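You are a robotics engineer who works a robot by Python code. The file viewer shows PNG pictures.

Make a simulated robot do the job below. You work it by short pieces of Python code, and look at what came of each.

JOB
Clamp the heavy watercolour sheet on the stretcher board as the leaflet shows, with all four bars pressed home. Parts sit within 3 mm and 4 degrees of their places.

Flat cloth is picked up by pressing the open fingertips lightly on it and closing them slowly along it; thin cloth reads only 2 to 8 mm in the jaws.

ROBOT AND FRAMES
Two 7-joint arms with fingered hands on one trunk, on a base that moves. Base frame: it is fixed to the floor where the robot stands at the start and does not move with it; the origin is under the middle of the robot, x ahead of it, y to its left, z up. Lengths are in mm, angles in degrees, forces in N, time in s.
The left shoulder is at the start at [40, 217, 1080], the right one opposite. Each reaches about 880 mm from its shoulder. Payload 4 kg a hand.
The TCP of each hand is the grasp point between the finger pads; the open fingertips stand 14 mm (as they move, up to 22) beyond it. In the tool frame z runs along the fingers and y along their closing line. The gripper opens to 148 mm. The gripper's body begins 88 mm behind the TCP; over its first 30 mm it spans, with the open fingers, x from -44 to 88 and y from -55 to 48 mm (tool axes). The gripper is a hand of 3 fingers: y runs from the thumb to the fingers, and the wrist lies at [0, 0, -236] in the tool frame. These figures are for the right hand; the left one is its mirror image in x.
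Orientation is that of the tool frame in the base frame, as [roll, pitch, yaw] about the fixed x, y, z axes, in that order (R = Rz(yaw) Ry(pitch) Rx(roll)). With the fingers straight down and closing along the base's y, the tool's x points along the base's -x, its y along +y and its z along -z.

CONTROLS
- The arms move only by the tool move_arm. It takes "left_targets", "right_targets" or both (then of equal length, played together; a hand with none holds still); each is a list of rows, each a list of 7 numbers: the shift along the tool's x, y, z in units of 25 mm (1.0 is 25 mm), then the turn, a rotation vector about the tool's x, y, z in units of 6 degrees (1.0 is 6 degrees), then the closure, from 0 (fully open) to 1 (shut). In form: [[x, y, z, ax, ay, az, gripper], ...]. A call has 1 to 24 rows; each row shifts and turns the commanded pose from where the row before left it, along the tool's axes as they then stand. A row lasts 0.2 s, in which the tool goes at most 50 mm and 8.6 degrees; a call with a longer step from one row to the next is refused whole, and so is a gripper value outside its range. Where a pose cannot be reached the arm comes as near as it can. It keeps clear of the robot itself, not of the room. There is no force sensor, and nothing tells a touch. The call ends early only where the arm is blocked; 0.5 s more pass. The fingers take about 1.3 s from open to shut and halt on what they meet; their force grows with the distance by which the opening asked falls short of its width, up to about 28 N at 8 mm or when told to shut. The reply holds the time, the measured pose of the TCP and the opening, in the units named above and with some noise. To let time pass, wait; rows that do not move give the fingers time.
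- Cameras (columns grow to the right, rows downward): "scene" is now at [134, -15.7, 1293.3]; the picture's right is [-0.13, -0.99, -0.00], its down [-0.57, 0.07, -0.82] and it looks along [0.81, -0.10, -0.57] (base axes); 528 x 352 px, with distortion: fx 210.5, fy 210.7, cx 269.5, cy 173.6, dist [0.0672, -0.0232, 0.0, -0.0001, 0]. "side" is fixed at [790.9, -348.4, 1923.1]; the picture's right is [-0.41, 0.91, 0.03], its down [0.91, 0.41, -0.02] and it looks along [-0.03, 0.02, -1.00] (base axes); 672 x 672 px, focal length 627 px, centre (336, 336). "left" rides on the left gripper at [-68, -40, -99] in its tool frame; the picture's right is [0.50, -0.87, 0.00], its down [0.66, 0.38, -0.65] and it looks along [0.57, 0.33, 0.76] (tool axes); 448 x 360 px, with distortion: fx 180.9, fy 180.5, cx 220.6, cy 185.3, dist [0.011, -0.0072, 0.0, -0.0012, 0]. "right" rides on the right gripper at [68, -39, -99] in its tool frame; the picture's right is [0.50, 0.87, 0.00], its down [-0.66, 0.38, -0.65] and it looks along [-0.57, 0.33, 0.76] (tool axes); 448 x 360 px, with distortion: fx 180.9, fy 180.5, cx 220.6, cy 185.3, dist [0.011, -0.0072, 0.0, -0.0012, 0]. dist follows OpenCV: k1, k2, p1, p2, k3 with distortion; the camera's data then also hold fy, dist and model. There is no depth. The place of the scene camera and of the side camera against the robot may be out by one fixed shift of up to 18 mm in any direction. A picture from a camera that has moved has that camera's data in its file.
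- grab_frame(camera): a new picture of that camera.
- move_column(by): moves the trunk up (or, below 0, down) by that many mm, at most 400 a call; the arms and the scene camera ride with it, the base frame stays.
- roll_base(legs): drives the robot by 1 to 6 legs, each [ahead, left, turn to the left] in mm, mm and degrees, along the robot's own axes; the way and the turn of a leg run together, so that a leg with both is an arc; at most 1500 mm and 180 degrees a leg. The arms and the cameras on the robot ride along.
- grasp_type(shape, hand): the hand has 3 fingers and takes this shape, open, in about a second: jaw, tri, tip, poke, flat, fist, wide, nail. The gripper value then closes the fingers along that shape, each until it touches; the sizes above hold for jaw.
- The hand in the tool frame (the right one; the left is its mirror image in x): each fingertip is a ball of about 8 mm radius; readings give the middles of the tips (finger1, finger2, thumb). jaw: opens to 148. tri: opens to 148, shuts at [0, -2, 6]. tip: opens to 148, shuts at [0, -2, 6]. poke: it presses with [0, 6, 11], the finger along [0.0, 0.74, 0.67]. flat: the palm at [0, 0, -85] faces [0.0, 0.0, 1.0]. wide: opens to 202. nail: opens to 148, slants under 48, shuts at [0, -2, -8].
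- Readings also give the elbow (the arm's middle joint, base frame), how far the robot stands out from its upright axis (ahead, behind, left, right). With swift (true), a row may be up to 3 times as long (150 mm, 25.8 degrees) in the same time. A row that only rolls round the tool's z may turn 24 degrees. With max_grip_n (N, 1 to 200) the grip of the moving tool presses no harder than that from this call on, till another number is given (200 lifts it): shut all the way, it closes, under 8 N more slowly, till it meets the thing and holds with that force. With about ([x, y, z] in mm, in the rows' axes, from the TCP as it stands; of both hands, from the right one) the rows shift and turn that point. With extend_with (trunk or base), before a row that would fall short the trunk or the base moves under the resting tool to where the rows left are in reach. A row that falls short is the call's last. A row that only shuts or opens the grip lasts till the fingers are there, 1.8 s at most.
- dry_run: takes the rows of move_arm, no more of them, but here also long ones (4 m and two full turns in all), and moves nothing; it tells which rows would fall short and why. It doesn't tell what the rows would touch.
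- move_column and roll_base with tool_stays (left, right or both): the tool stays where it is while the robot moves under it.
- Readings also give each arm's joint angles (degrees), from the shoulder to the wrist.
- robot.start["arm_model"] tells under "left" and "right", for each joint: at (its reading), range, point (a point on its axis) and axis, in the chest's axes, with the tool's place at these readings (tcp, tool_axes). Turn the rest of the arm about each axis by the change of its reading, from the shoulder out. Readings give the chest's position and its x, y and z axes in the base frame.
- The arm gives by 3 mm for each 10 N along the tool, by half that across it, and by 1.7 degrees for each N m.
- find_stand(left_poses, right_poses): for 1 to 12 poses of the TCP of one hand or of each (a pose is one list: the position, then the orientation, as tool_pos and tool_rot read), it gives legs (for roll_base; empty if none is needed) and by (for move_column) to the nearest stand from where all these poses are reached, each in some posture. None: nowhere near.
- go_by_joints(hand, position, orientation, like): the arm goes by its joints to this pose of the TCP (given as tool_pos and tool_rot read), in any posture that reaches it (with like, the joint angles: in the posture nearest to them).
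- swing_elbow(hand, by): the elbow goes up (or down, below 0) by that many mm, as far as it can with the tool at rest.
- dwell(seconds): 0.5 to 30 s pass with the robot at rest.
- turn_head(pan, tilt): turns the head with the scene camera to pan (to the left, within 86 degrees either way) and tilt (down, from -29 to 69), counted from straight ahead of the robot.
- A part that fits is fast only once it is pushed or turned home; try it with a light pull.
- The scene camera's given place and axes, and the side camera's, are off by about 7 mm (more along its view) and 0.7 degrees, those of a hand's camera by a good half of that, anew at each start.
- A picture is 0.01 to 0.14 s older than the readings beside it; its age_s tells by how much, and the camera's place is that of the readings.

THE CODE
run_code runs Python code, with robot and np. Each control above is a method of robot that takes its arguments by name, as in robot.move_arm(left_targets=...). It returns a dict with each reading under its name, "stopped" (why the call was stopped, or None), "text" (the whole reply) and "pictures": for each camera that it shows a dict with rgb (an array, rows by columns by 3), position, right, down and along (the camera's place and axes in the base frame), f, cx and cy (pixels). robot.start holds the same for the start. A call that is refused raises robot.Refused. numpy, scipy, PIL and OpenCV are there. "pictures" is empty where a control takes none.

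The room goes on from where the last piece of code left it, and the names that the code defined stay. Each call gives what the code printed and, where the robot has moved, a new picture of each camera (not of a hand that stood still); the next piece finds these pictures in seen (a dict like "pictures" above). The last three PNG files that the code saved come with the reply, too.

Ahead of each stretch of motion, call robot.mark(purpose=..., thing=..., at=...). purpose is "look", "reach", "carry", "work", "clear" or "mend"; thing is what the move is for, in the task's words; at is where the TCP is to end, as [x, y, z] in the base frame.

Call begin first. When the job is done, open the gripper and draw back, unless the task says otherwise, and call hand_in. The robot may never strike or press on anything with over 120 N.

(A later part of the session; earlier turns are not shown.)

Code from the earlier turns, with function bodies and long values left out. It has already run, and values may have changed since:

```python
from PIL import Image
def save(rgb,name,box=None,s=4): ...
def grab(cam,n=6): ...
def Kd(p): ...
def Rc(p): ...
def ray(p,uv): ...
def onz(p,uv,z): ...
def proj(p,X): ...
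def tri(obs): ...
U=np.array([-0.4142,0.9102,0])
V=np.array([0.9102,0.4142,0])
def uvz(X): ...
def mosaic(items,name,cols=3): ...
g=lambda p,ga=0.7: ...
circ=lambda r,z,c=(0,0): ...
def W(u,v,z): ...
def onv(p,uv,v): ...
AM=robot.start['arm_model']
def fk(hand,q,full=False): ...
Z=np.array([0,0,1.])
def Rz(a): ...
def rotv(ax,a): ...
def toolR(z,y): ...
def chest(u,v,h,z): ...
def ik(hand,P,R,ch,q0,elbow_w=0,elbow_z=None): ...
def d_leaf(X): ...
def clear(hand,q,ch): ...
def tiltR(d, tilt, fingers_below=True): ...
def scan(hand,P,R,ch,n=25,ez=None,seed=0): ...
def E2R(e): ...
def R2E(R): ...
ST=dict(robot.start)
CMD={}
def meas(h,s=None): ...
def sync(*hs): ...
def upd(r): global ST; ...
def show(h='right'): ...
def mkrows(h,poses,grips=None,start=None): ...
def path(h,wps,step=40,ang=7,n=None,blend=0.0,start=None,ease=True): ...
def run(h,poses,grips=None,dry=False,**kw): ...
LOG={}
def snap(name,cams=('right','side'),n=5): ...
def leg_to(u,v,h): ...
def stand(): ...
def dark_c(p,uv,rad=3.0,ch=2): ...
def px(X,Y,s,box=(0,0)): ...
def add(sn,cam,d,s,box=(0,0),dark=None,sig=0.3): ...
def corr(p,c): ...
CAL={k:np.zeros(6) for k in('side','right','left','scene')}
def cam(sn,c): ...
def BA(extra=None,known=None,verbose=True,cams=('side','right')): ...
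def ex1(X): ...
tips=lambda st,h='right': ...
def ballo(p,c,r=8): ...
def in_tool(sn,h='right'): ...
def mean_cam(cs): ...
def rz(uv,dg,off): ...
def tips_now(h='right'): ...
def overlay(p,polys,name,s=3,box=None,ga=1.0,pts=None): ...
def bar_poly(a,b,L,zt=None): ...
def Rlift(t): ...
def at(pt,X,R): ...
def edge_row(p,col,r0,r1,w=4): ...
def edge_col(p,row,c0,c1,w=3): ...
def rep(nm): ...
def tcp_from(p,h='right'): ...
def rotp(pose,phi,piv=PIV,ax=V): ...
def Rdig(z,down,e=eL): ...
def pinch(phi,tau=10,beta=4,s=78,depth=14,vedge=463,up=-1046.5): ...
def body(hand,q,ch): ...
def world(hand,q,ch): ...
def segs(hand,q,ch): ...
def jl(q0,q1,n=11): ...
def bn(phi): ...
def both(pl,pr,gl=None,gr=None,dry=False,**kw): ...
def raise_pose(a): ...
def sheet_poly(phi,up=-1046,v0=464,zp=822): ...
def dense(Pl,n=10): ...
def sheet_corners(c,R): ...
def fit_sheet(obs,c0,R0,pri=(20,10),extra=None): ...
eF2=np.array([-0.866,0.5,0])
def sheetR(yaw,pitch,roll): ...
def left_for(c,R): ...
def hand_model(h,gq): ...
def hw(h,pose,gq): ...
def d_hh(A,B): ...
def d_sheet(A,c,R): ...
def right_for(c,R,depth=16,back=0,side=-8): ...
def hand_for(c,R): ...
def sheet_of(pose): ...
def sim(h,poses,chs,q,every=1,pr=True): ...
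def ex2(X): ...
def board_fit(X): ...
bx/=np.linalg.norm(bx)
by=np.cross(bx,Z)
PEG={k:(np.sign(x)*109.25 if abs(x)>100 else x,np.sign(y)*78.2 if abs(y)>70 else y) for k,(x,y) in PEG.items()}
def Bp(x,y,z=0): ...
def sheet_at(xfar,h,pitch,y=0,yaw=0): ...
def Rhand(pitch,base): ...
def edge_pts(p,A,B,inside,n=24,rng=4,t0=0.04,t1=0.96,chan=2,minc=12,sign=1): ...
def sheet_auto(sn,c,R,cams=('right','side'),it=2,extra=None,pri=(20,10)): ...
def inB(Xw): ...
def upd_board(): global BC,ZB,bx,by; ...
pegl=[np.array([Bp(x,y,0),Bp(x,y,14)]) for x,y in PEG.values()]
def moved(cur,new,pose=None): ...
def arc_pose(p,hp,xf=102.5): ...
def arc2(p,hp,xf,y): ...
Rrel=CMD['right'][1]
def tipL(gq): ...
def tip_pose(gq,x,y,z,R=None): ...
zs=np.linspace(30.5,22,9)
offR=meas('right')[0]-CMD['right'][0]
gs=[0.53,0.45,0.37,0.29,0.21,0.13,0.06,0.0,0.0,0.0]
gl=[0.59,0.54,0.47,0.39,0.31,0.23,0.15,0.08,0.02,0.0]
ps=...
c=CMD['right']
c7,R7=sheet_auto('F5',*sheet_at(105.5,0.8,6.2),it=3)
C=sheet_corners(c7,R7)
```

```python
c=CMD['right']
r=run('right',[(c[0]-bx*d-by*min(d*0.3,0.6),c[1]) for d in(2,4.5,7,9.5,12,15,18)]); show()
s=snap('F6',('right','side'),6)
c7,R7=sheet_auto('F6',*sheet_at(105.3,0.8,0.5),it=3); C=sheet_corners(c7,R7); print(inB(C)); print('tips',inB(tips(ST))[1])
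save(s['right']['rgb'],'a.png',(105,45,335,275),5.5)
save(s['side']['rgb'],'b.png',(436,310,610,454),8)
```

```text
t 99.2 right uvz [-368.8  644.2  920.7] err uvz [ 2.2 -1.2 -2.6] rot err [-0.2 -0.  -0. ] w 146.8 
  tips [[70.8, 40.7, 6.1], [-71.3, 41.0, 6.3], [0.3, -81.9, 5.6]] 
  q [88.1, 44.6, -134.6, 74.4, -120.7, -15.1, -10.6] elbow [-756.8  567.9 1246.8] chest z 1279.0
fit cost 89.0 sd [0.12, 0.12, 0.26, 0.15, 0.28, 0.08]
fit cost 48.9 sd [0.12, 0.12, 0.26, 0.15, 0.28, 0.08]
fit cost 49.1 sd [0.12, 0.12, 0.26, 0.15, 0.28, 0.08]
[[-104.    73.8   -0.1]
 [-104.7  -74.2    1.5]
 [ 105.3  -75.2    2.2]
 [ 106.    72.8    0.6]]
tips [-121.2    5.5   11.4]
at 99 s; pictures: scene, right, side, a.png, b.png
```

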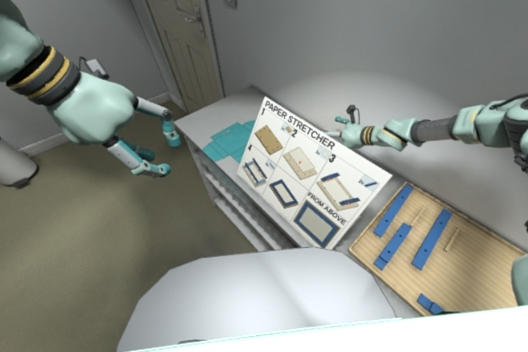

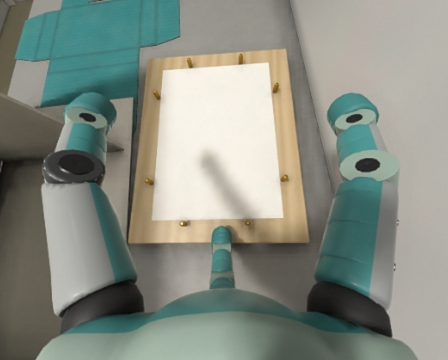

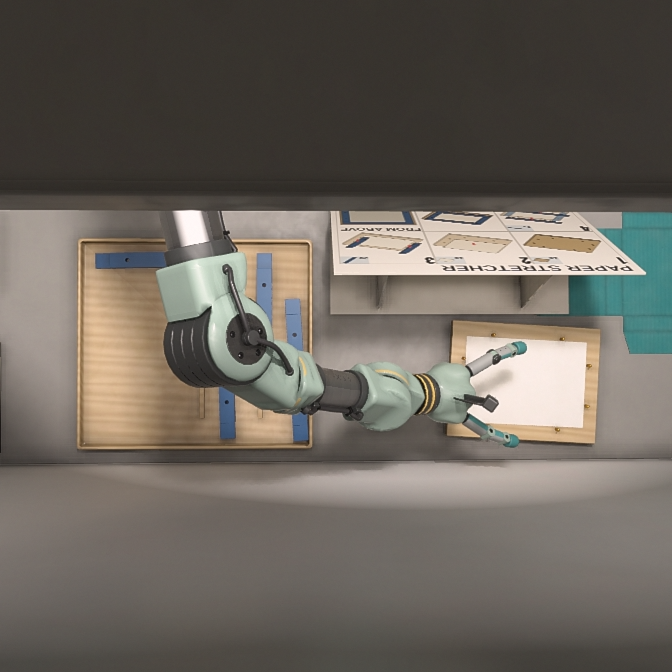

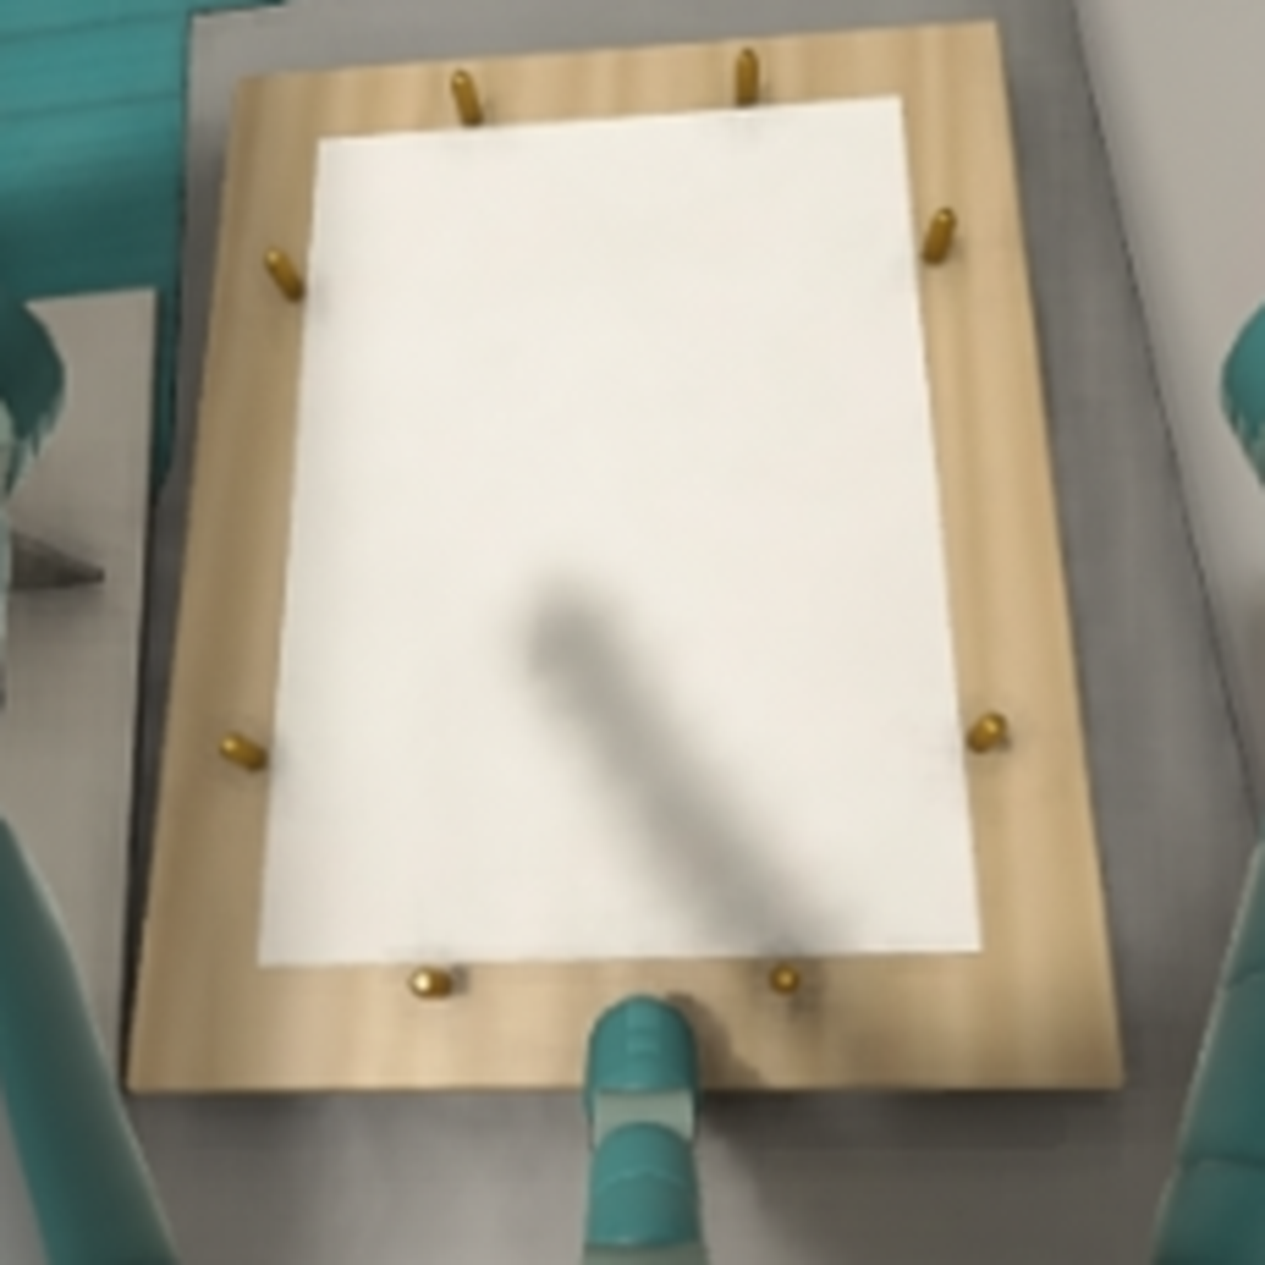

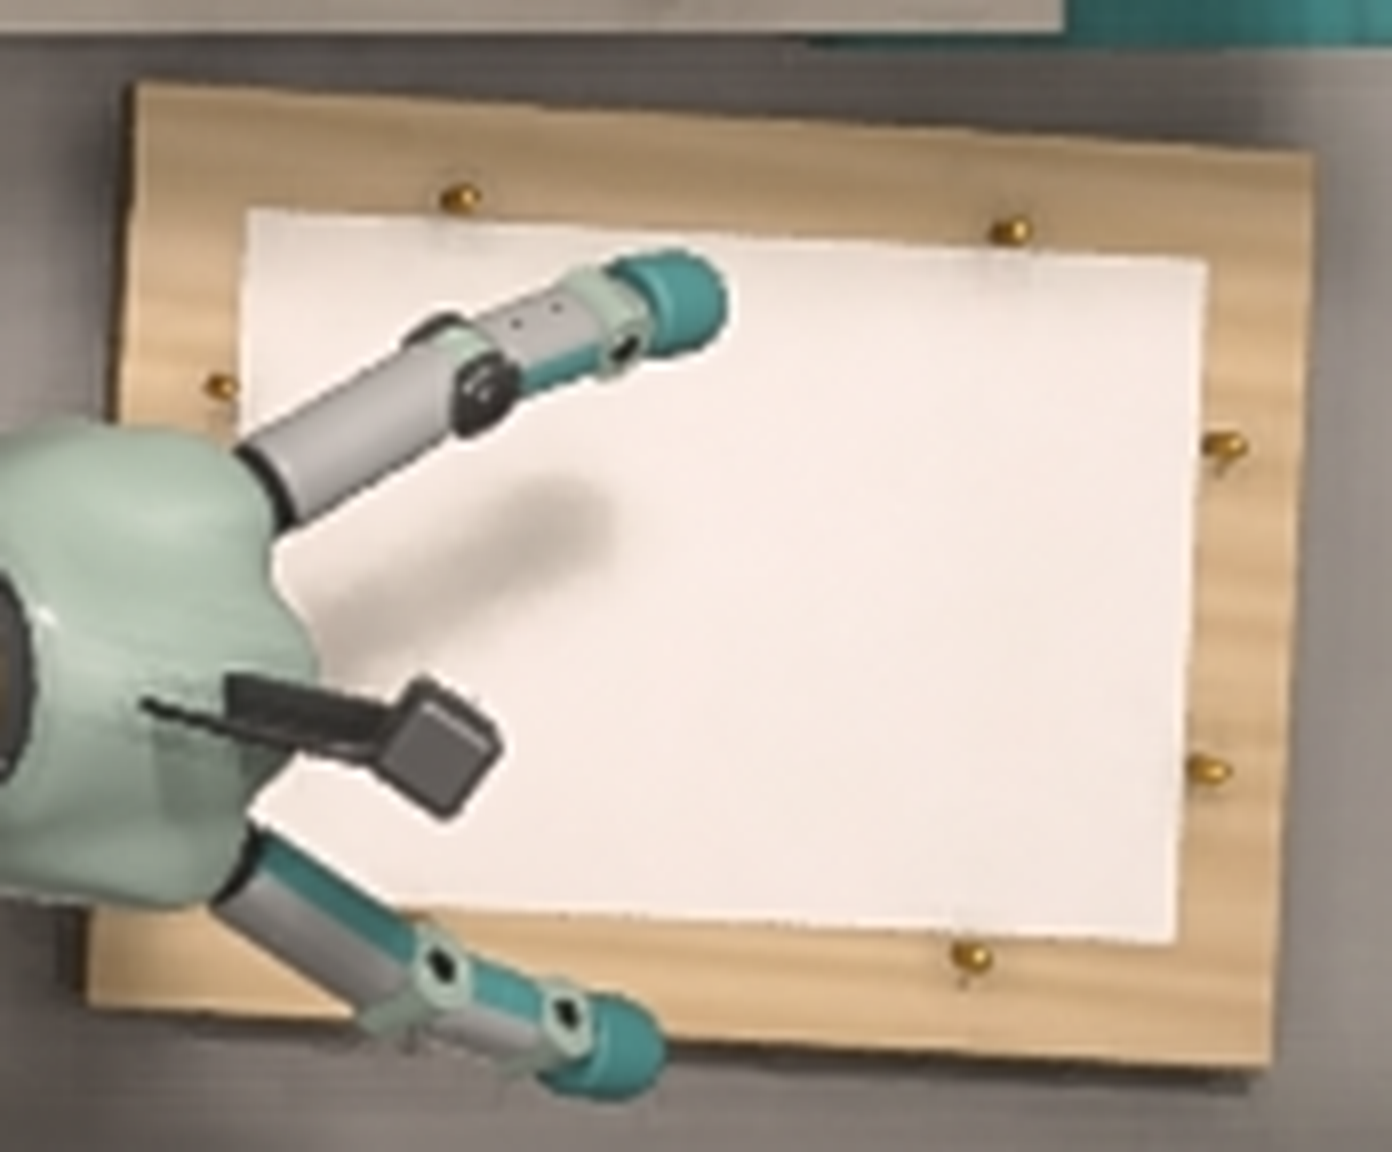

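```python
Lq=grab('left',8)
im=Image.fromarray(np.clip(Lq['rgb'],0,255).astype(np.uint8)).crop((235,0,435,165)).rotate(100,Image.BICUBIC,expand=True); im.resize((im.width*6,im.height*6),Image.BICUBIC).save('a.png')
im=Image.fromarray(np.clip(LOG['A0']['left']['rgb'],0,255).astype(np.uint8)).crop((90,0,330,130)); im.resize((im.width*6,im.height*6),Image.BICUBIC).save('b.png')
save(LOG['D3']['side']['rgb'],'c.png',(70,230,330,460),5.5)
```

```text
at 99 s; pictures: a.png, b.png, c.png
```

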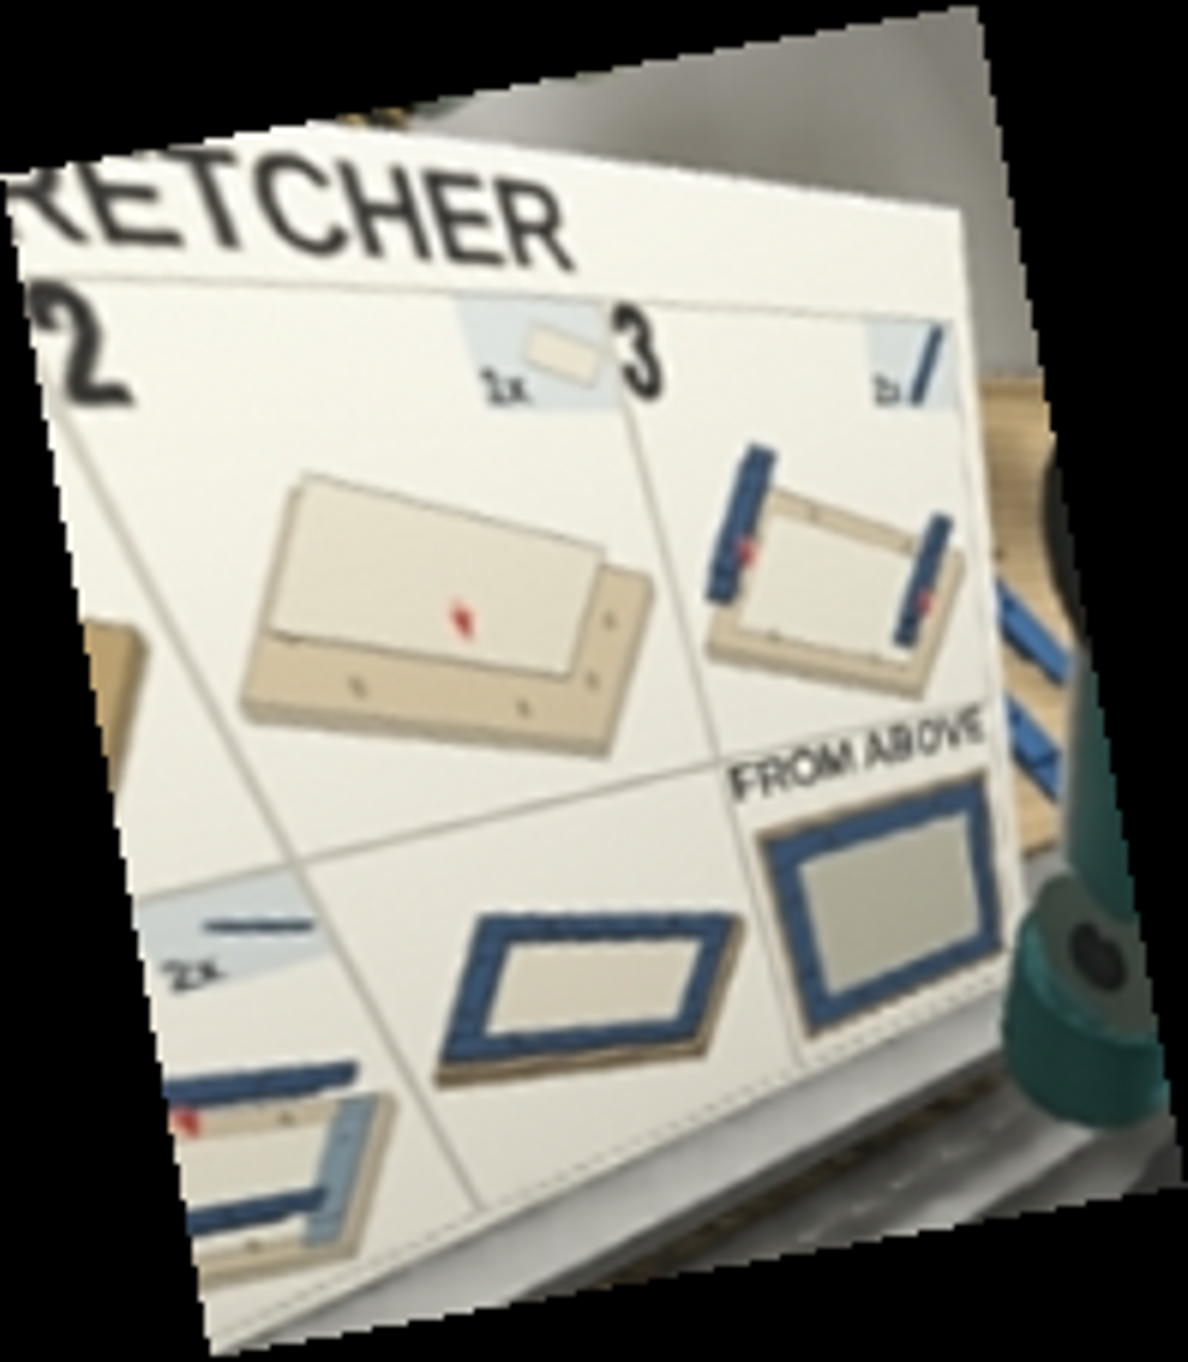

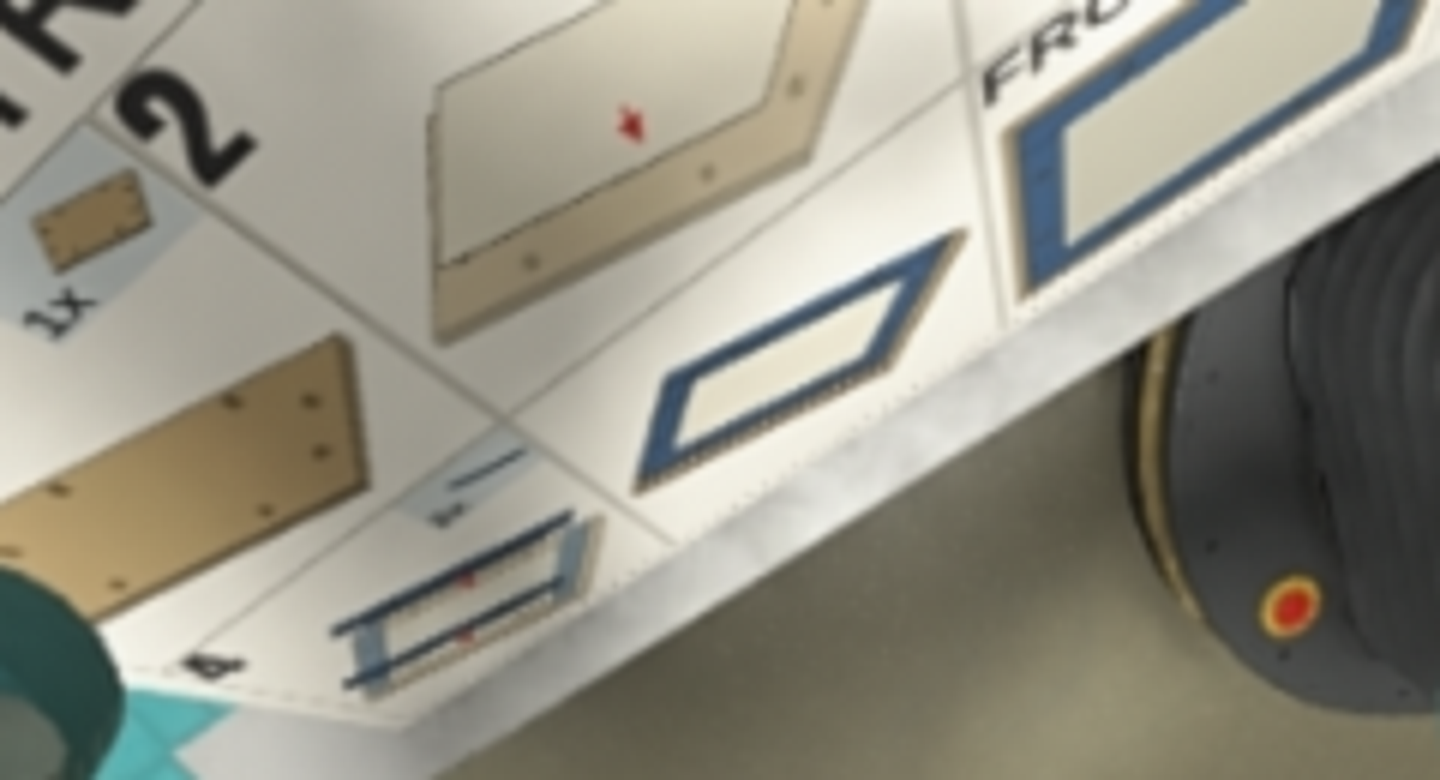

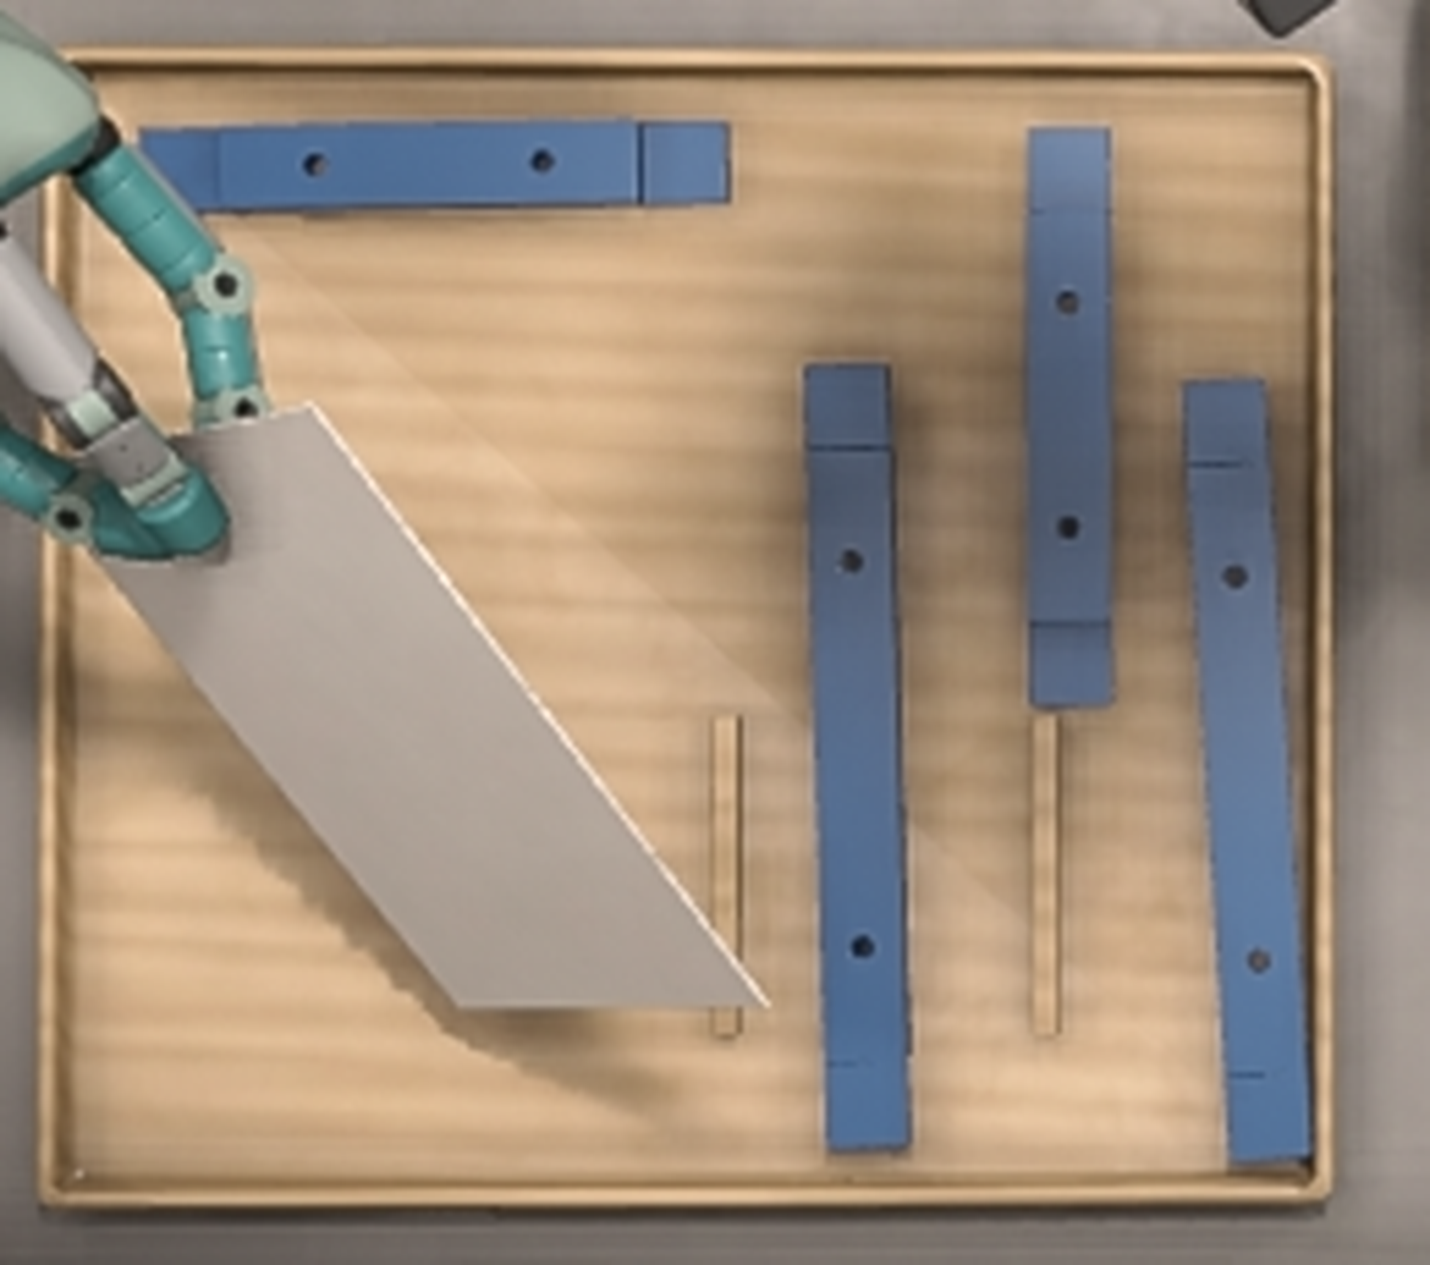

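```python
add('F6','right',dict(pL1=(466,98),pL2=(748,76),pN2=(284,274),pF2=(939,236),pN1=(243,751),pF1=(987,732),pR1=(430,983),pR2=(785,979)),5.5,(105,45),None,0.3)
add('F6','right',dict(bNL=(237,78),bFL=(996,20),bFR=(1124,1087),bNR=(128,1092)),5.5,(105,45),None,0.4)
X=BA(ex2,verbose=False); upd_board(); print({k:CAL[k].round(2).tolist() for k in('side','right')},uvz(X['s1a']))
sd=cam('start','side'); f6=cam('F6','right'); f4=cam('F4','right'); e0=cam('E0','right')
print('board bottom',uvz(tri([(sd,px(75,1022,8,(436,310))),(e0,px(806,412,8,(125,48)))])[0]))
for zt in(818,821): print('wall foot',zt,uvz(onz(sd,[(336,460.3),(500,459.3),(640,458.5)],zt))[:,1],uvz(onz(f4,[px(1083,10,5,(85,60)),px(1235,680,5,(85,60))],zt))[:,1])
pre=cam('pre','right'); lt=[]
for nm,ob in dict(topL=[(sd,(645.5,273.7)),(pre,(156,156.5))],topR=[(sd,(333.2,274)),(cam('D1','right'),px(141,604,3) )]).items(): print(nm,uvz(tri(ob)[0]),tri(ob)[1])
print('topR',uvz(tri([(sd,(333.2,274)),(cam('D0','right'),px(141,604,3))])[0]))
mosaic([(g(LOG['F4']['right'],0.7),(290,0,400,300),3),(g(LOG['start']['side'],0.7),(480,425,620,485),6)],'a.png',2)
save(g(LOG['A4']['right'],0.6),'b.png',(290,60,448,330),4)
save(g(LOG['pre']['right'],0.8),'c.png',(60,0,300,200),5)
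```

```text
board [-289.9  637.4  838.4] 3.56
{'side': [-7.65, 0.93, 6.45, -0.32, 0.28, 0.14], 'right': [-0.35, 2.37, -2.72, -0.21, 0.08, 0.01]} [-966.4  432.3  836.3]
board bottom [-423.6  732.   824.9]
wall foot 818 [774.3 775.  775.7] [775.2 776.5]
wall foot 821 [773.7 774.4 775.2] [773.6 774.9]
topL [-204.6  478.2 1082.1] [1.4, 1.4]
topR [-627.2  496.5 1067.1] [19.1, 19.1]
topR [-626.7  474.1 1086.6]
at 99 s; pictures: a.png, b.png, c.png
```

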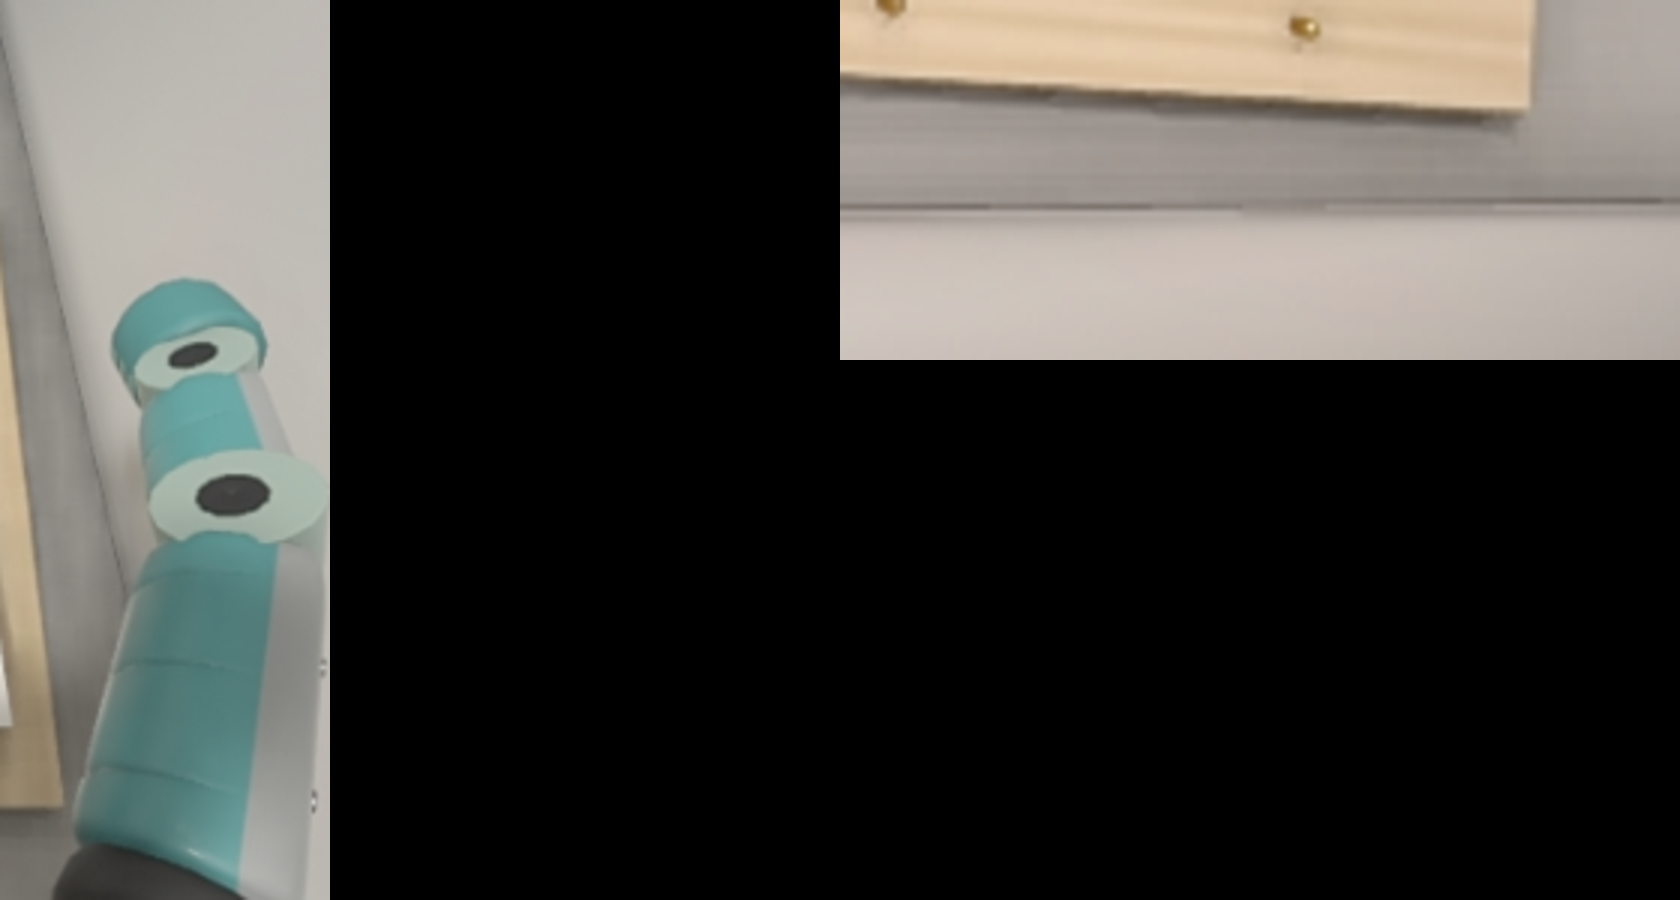

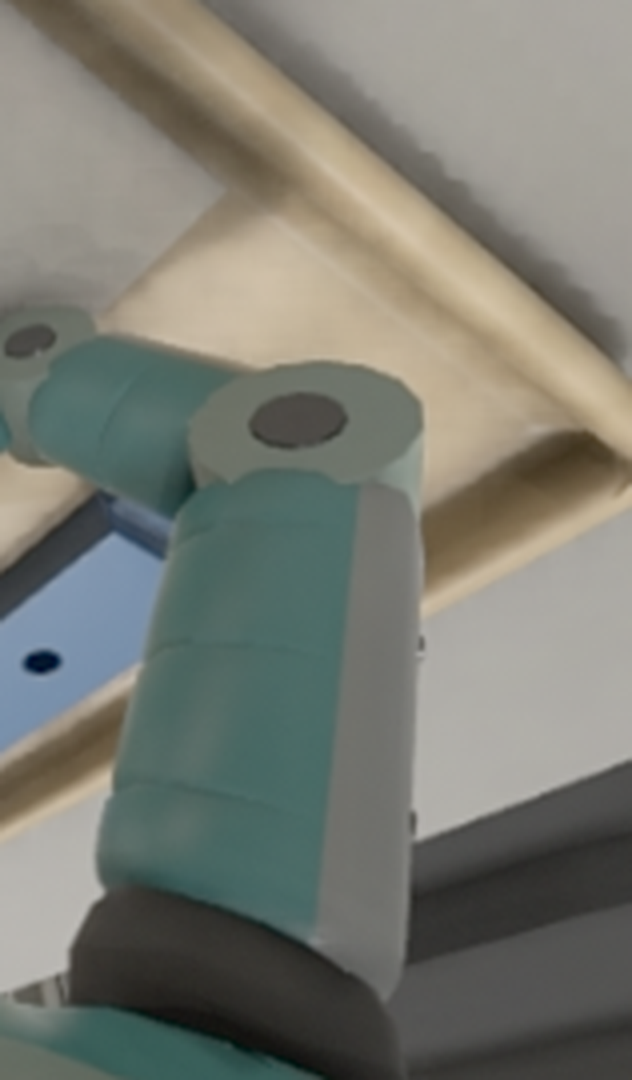

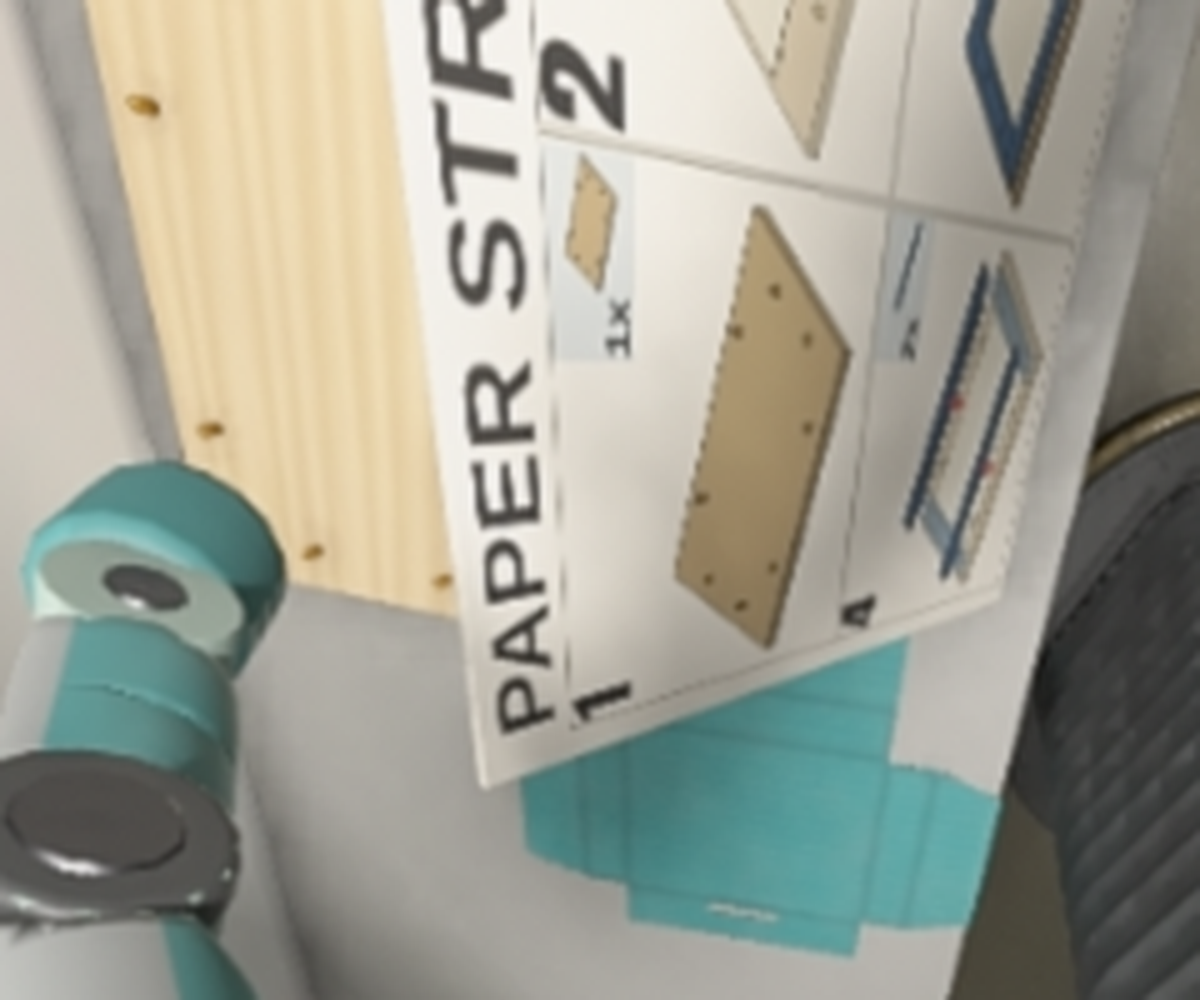

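```python
LT=np.array([480.,1087.]); WALL=775
sd=cam('D3','side'); ZT=X['s1a'][2]
def hole(p,uv,z,rad=3.5): return onz(p,[dark_c(p,uv,rad)],z)[0]
HB={k:[hole(sd,px(*q,5.5,(70,230)),ZT) for q in v] for k,v in dict(s1=[(316,164),(542,160)],s2=[(1067,301),(1068,527)],l1=[(851,561),(862,946)],l2=[(1235,576),(1258,960)]).items()}
for k,v in HB.items(): print(k,uvz(np.array(v)).tolist(),np.linalg.norm(v[0]-v[1]).round(1))
print('near rim inner top/foot',uvz(onz(sd,[px(430,66,5.5,(70,230))],840)),uvz(onz(sd,[px(430,77,5.5,(70,230))],824)),'left rim inner',uvz(onz(sd,[px(1318,760,5.5,(70,230))],840)),uvz(onz(sd,[px(1308,760,5.5,(70,230))],824)))
Rv=lambda y:toolR(-Z,y)
keys=[('s2',W(-738,504,840),-U),('ls',Bp(109,0,17),-bx),('s1',W(-937,430,840),V),('s1-',W(-937,430,840),-V),('rs',Bp(-109,0,17),-bx),('l1',W(-803,610,840),-U),('far',Bp(0,86,17),by),('farL',Bp(60,78,20),by),('l2',W(-690,615,840),-U),('near',Bp(0,-78,17),by),('nearL',Bp(60,-78,20),by),('nearR',Bp(-60,-78,20),by)]
for st in[(-380,15,45,1280),(-400,15,52,1300),(-330,15,40,1300)]:
    print(st); c_=chest(*st)
    for nm,P,y in keys:
        q0=[80,55,-125,90,-110,55,{'s1':-73,'s1-':100,'far':-140,'farL':-140}.get(nm,-100 if 'near' in nm else -20)]
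        q,e=ik('right',P,Rv(y),c_,q0,elbow_z=st[3]-50); q,e=ik('right',P,Rv(y),c_,q,elbow_z=st[3]-50); print('  %5s'%nm,q,round(e,1),clear('right',q,c_))
```

```text
s1 [[-972.625054175, 425.8705624854513, 836.3208644415854], [-902.1827841656402, 424.7902910633691, 836.3208644415854]] 70.4
s2 [[-739.2015846866182, 468.7437409413374, 836.3208644415854], [-738.797247282038, 539.0519443112358, 836.3208644415854]] 70.3
l1 [[-805.9931593978795, 549.4306236571026, 836.3208644415854], [-802.8522554983057, 669.4603981757317, 836.3208644415854]] 120.1
l2 [[-686.867883471953, 554.4628796906899, 836.3208644415854], [-679.7931088507139, 674.5328378616921, 836.3208644415854]] 120.3
near rim inner top/foot [[-935.7  395.9  840. ]] [[-939.9  396.7  824. ]] left rim inner [[-661.1  611.7  840. ]] [[-664.4  612.3  824. ]]
(-380, 15, 45, 1280)
     s2 [  99.9  122.3 -134.1  106.4 -126.    68.2  -72.5] 0.0 {'up': 289, 'fore': 117, 'hand': 117, 'wall': 265, 'elbow': [-852.0, 301.0, 1230.0]}
     ls [  83.2   32.2 -119.2   61.2  -97.1   69.   -33.3] 0.0 {'up': 150, 'fore': 134, 'hand': 164, 'wall': 125, 'elbow': [-401.0, 542.0, 1230.0]}
     s1 [-64.   97.  -65.5  80.1 -93.7 -48.2 -97.4] 0.1 {'up': 216, 'fore': 222, 'hand': 313, 'wall': 340, 'elbow': [-749.0, 468.0, 1278.0]}
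    s1- [ -64.    97.   -65.5   80.1   61.    48.2 -122.6] 0.1 {'up': 216, 'fore': 222, 'hand': 313, 'wall': 339, 'elbow': [-749.0, 468.0, 1278.0]}
     rs [  74.6   67.4 -105.6   93.8 -118.5   71.7  -31.8] 0.0 {'up': 150, 'fore': 127, 'hand': 150, 'wall': 139, 'elbow': [-622.0, 538.0, 1230.0]}
     l1 [ 106.5  109.4 -139.9   74.3 -103.7   65.4  -96.8] 0.0 {'up': 244, 'fore': 195, 'hand': 221, 'wall': 159, 'elbow': [-818.0, 378.0, 1230.0]}
    far [  82.4   43.2 -120.5   54.9  -91.1   68.3 -142.1] 0.0 {'up': 152, 'fore': 158, 'hand': 243, 'wall': 46, 'elbow': [-470.0, 556.0, 1230.0]}
   farL [  84.    32.3 -129.6   44.5  -78.5   67.7 -144.9] 0.0 {'up': 150, 'fore': 151, 'hand': 239, 'wall': 51, 'elbow': [-404.0, 543.0, 1230.0]}
     l2 [ 110.6  103.  -145.    89.3 -112.7   65.   -72.6] 0.0 {'up': 224, 'fore': 128, 'hand': 150, 'wall': 155, 'elbow': [-796.0, 412.0, 1235.0]}
   near [  80.4   52.3 -112.9   99.4 -121.8   72.1 -100.2] 0.0 {'up': 152, 'fore': 79, 'hand': 79, 'wall': 210, 'elbow': [-527.0, 557.0, 1230.0]}
  nearL [  81.7   43.3 -113.2   90.5 -117.    72.3 -101.3] 0.0 {'up': 152, 'fore': 83, 'hand': 83, 'wall': 206, 'elbow': [-469.0, 556.0, 1230.0]}
  nearR [  77.6   62.  -110.2  106.8 -126.4   73.5 -102.1] 0.0 {'up': 151, 'fore': 76, 'hand': 76, 'wall': 214, 'elbow': [-589.0, 547.0, 1230.0]}
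(-400, 15, 52, 1300)
     s2 [  97.9  128.7 -137.   106.  -125.9   62.3  -68.9] 0.0 {'up': 289, 'fore': 117, 'hand': 117, 'wall': 265, 'elbow': [-848.0, 316.0, 1250.0]}
     ls [  83.2   38.  -124.3   63.4  -92.8   62.8  -29.1] 0.0 {'up': 172, 'fore': 145, 'hand': 164, 'wall': 125, 'elbow': [-393.0, 554.0, 1250.0]}
     s1 [   9.9   87.9 -145.    78.7  -84.4  -53.   -99.7] 0.1 {'up': 205, 'fore': 210, 'hand': 313, 'wall': 340, 'elbow': [-741.0, 484.0, 1267.0]}
    s1- [   9.9   87.9 -145.    78.7   67.6   53.1 -127.8] 0.1 {'up': 205, 'fore': 210, 'hand': 313, 'wall': 339, 'elbow': [-741.0, 484.0, 1267.0]}
     rs [  70.7   73.2 -106.4   95.  -117.9   65.9  -26.7] 0.0 {'up': 172, 'fore': 137, 'hand': 150, 'wall': 139, 'elbow': [-615.0, 553.0, 1250.0]}
     l1 [ 101.6  115.7 -140.4   74.6  -99.5   59.   -94.8] 0.0 {'up': 247, 'fore': 197, 'hand': 221, 'wall': 159, 'elbow': [-815.0, 392.0, 1250.0]}
    far [  82.    49.6 -125.2   57.9  -86.5   62.  -138.2] 0.0 {'up': 173, 'fore': 177, 'hand': 243, 'wall': 46, 'elbow': [-466.0, 569.0, 1250.0]}
   farL [  83.8   38.8 -134.4   48.3  -73.4   61.5 -141.2] 0.0 {'up': 172, 'fore': 170, 'hand': 239, 'wall': 51, 'elbow': [-401.0, 557.0, 1250.0]}
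     l2 [ 105.1  110.1 -142.8   89.8 -112.7   60.6  -69.9] 0.0 {'up': 229, 'fore': 130, 'hand': 150, 'wall': 154, 'elbow': [-794.0, 423.0, 1250.0]}
   near [  79.7   57.5 -116.9  100.3 -121.6   66.3  -94.4] 0.0 {'up': 174, 'fore': 79, 'hand': 79, 'wall': 210, 'elbow': [-515.0, 571.0, 1250.0]}
  nearL [  81.4   48.6 -117.4   91.6 -115.7   66.5  -95.9] 0.0 {'up': 173, 'fore': 83, 'hand': 83, 'wall': 206, 'elbow': [-457.0, 568.0, 1250.0]}
  nearR [  75.9   67.1 -113.4  107.6 -126.9   67.9  -96.1] 0.0 {'up': 173, 'fore': 76, 'hand': 76, 'wall': 214, 'elbow': [-577.0, 563.0, 1250.0]}
(-330, 15, 40, 1300)
     s2 [ 101.9  115.5 -139.9   97.1 -118.6   61.3  -78.6] 0.0 {'up': 292, 'fore': 117, 'hand': 117, 'wall': 265, 'elbow': [-814.0, 299.0, 1250.0]}
     ls [  83.9   29.8 -125.9   62.2  -91.6   62.6  -34.4] 0.0 {'up': 169, 'fore': 137, 'hand': 164, 'wall': 125, 'elbow': [-383.0, 535.0, 1250.0]}
     s1 [  69.2  112.7 -144.9   84.7  -90.2   18.3 -170. ] 44.8 {'up': 321, 'fore': 256, 'hand': 257, 'wall': 361, 'elbow': [-814.0, 307.0, 1323.0]}
    s1- [ -32.9   92.1  -83.9   65.7   37.3   42.7 -102.9] 0.1 {'up': 242, 'fore': 237, 'hand': 313, 'wall': 339, 'elbow': [-754.0, 413.0, 1286.0]}
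     rs [  77.    64.5 -112.8   90.4 -114.6   65.5  -35.2] 0.0 {'up': 168, 'fore': 126, 'hand': 150, 'wall': 139, 'elbow': [-601.0, 521.0, 1250.0]}
     l1 [  82.9   90.9 -145.    60.7  -59.4   46.3 -113.1] 0.0 {'up': 227, 'fore': 177, 'hand': 221, 'wall': 159, 'elbow': [-744.0, 424.0, 1276.0]}
    far [  83.7   38.4 -131.8   52.   -78.2   61.1 -147.3] 0.0 {'up': 170, 'fore': 164, 'hand': 243, 'wall': 46, 'elbow': [-440.0, 545.0, 1250.0]}
   farL [  85.    27.2 -143.7   43.2  -61.5   60.5 -150.8] 0.0 {'up': 168, 'fore': 158, 'hand': 239, 'wall': 51, 'elbow': [-373.0, 533.0, 1250.0]}
     l2 [  95.6   90.7 -145.    79.8  -91.1   48.7  -78.9] 0.0 {'up': 226, 'fore': 124, 'hand': 150, 'wall': 155, 'elbow': [-740.0, 430.0, 1279.0]}
   near [  81.2   50.6 -118.5   98.7 -120.4   66.2 -101.3] 0.0 {'up': 170, 'fore': 79, 'hand': 79, 'wall': 210, 'elbow': [-514.0, 543.0, 1250.0]}
  nearL [  82.4   41.6 -118.7   91.  -115.3   66.4 -101.6] 0.0 {'up': 170, 'fore': 83, 'hand': 83, 'wall': 206, 'elbow': [-456.0, 546.0, 1250.0]}
  nearR [  78.9   60.3 -116.   105.  -125.    67.6 -104.2] 0.0 {'up': 168, 'fore': 76, 'hand': 76, 'wall': 214, 'elbow': [-575.0, 530.0, 1250.0]}
at 99 s; pictures: none, as the robot has not moved
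```

```python
s=snap('G0',('right','side','scene'),5)
save(s['side']['rgb'],'a.png',None,1.6)
save(s['scene']['rgb'],'b.png',None,2)
save(s['right']['rgb'],'c.png',None,2)
show('right'); print(stand()); print(AM['right']['range'])
print(HB); print(PEG)
```

```text
t 99.2 right uvz [-368.8  644.2  920.7] err uvz [ 2.2 -1.2 -2.6] rot err [-0.2 -0.  -0. ] w 146.8 
  tips [[70.8, 40.7, 6.1], [-71.3, 41.0, 6.3], [0.3, -81.9, 5.6]] 
  q [88.1, 44.6, -134.6, 74.4, -120.7, -15.1, -10.6] elbow [-756.8  567.9 1246.8] chest z 1279.0
[-729.7    9.7   52.2]
[[-66.0, 170.0], [-23.0, 147.0], [-147.0, 147.0], [2.0, 144.0], [-164.0, 164.0], [-164.0, 164.0], [-172.0, 172.0]]
{'s1': [array([ 790.5, -708.9,  836.3]), array([ 760.3, -645.2,  836.3])], 's2': [array([ 732.8, -478.7,  836.3]), array([ 796.6, -449.2,  836.3])], 'l1': [array([ 833.9, -506. ,  836.3]), array([ 941.9, -453.5,  836.3])], 'l2': [array([ 789.2, -395.5,  836.3]), array([ 895.5, -339.3,  836.3])]}
{'pN1': (-60, np.float64(-78.2)), 'pN2': (60, np.float64(-78.2)), 'pL1': (np.float64(109.25), -35), 'pL2': (np.float64(109.25), 35), 'pF2': (60, np.float64(78.2)), 'pF1': (-60, np.float64(78.2)), 'pR2': (np.float64(-109.25), 35), 'pR1': (np.float64(-109.25), -35)}
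at 99 s; pictures: a.png, b.png, c.png
```

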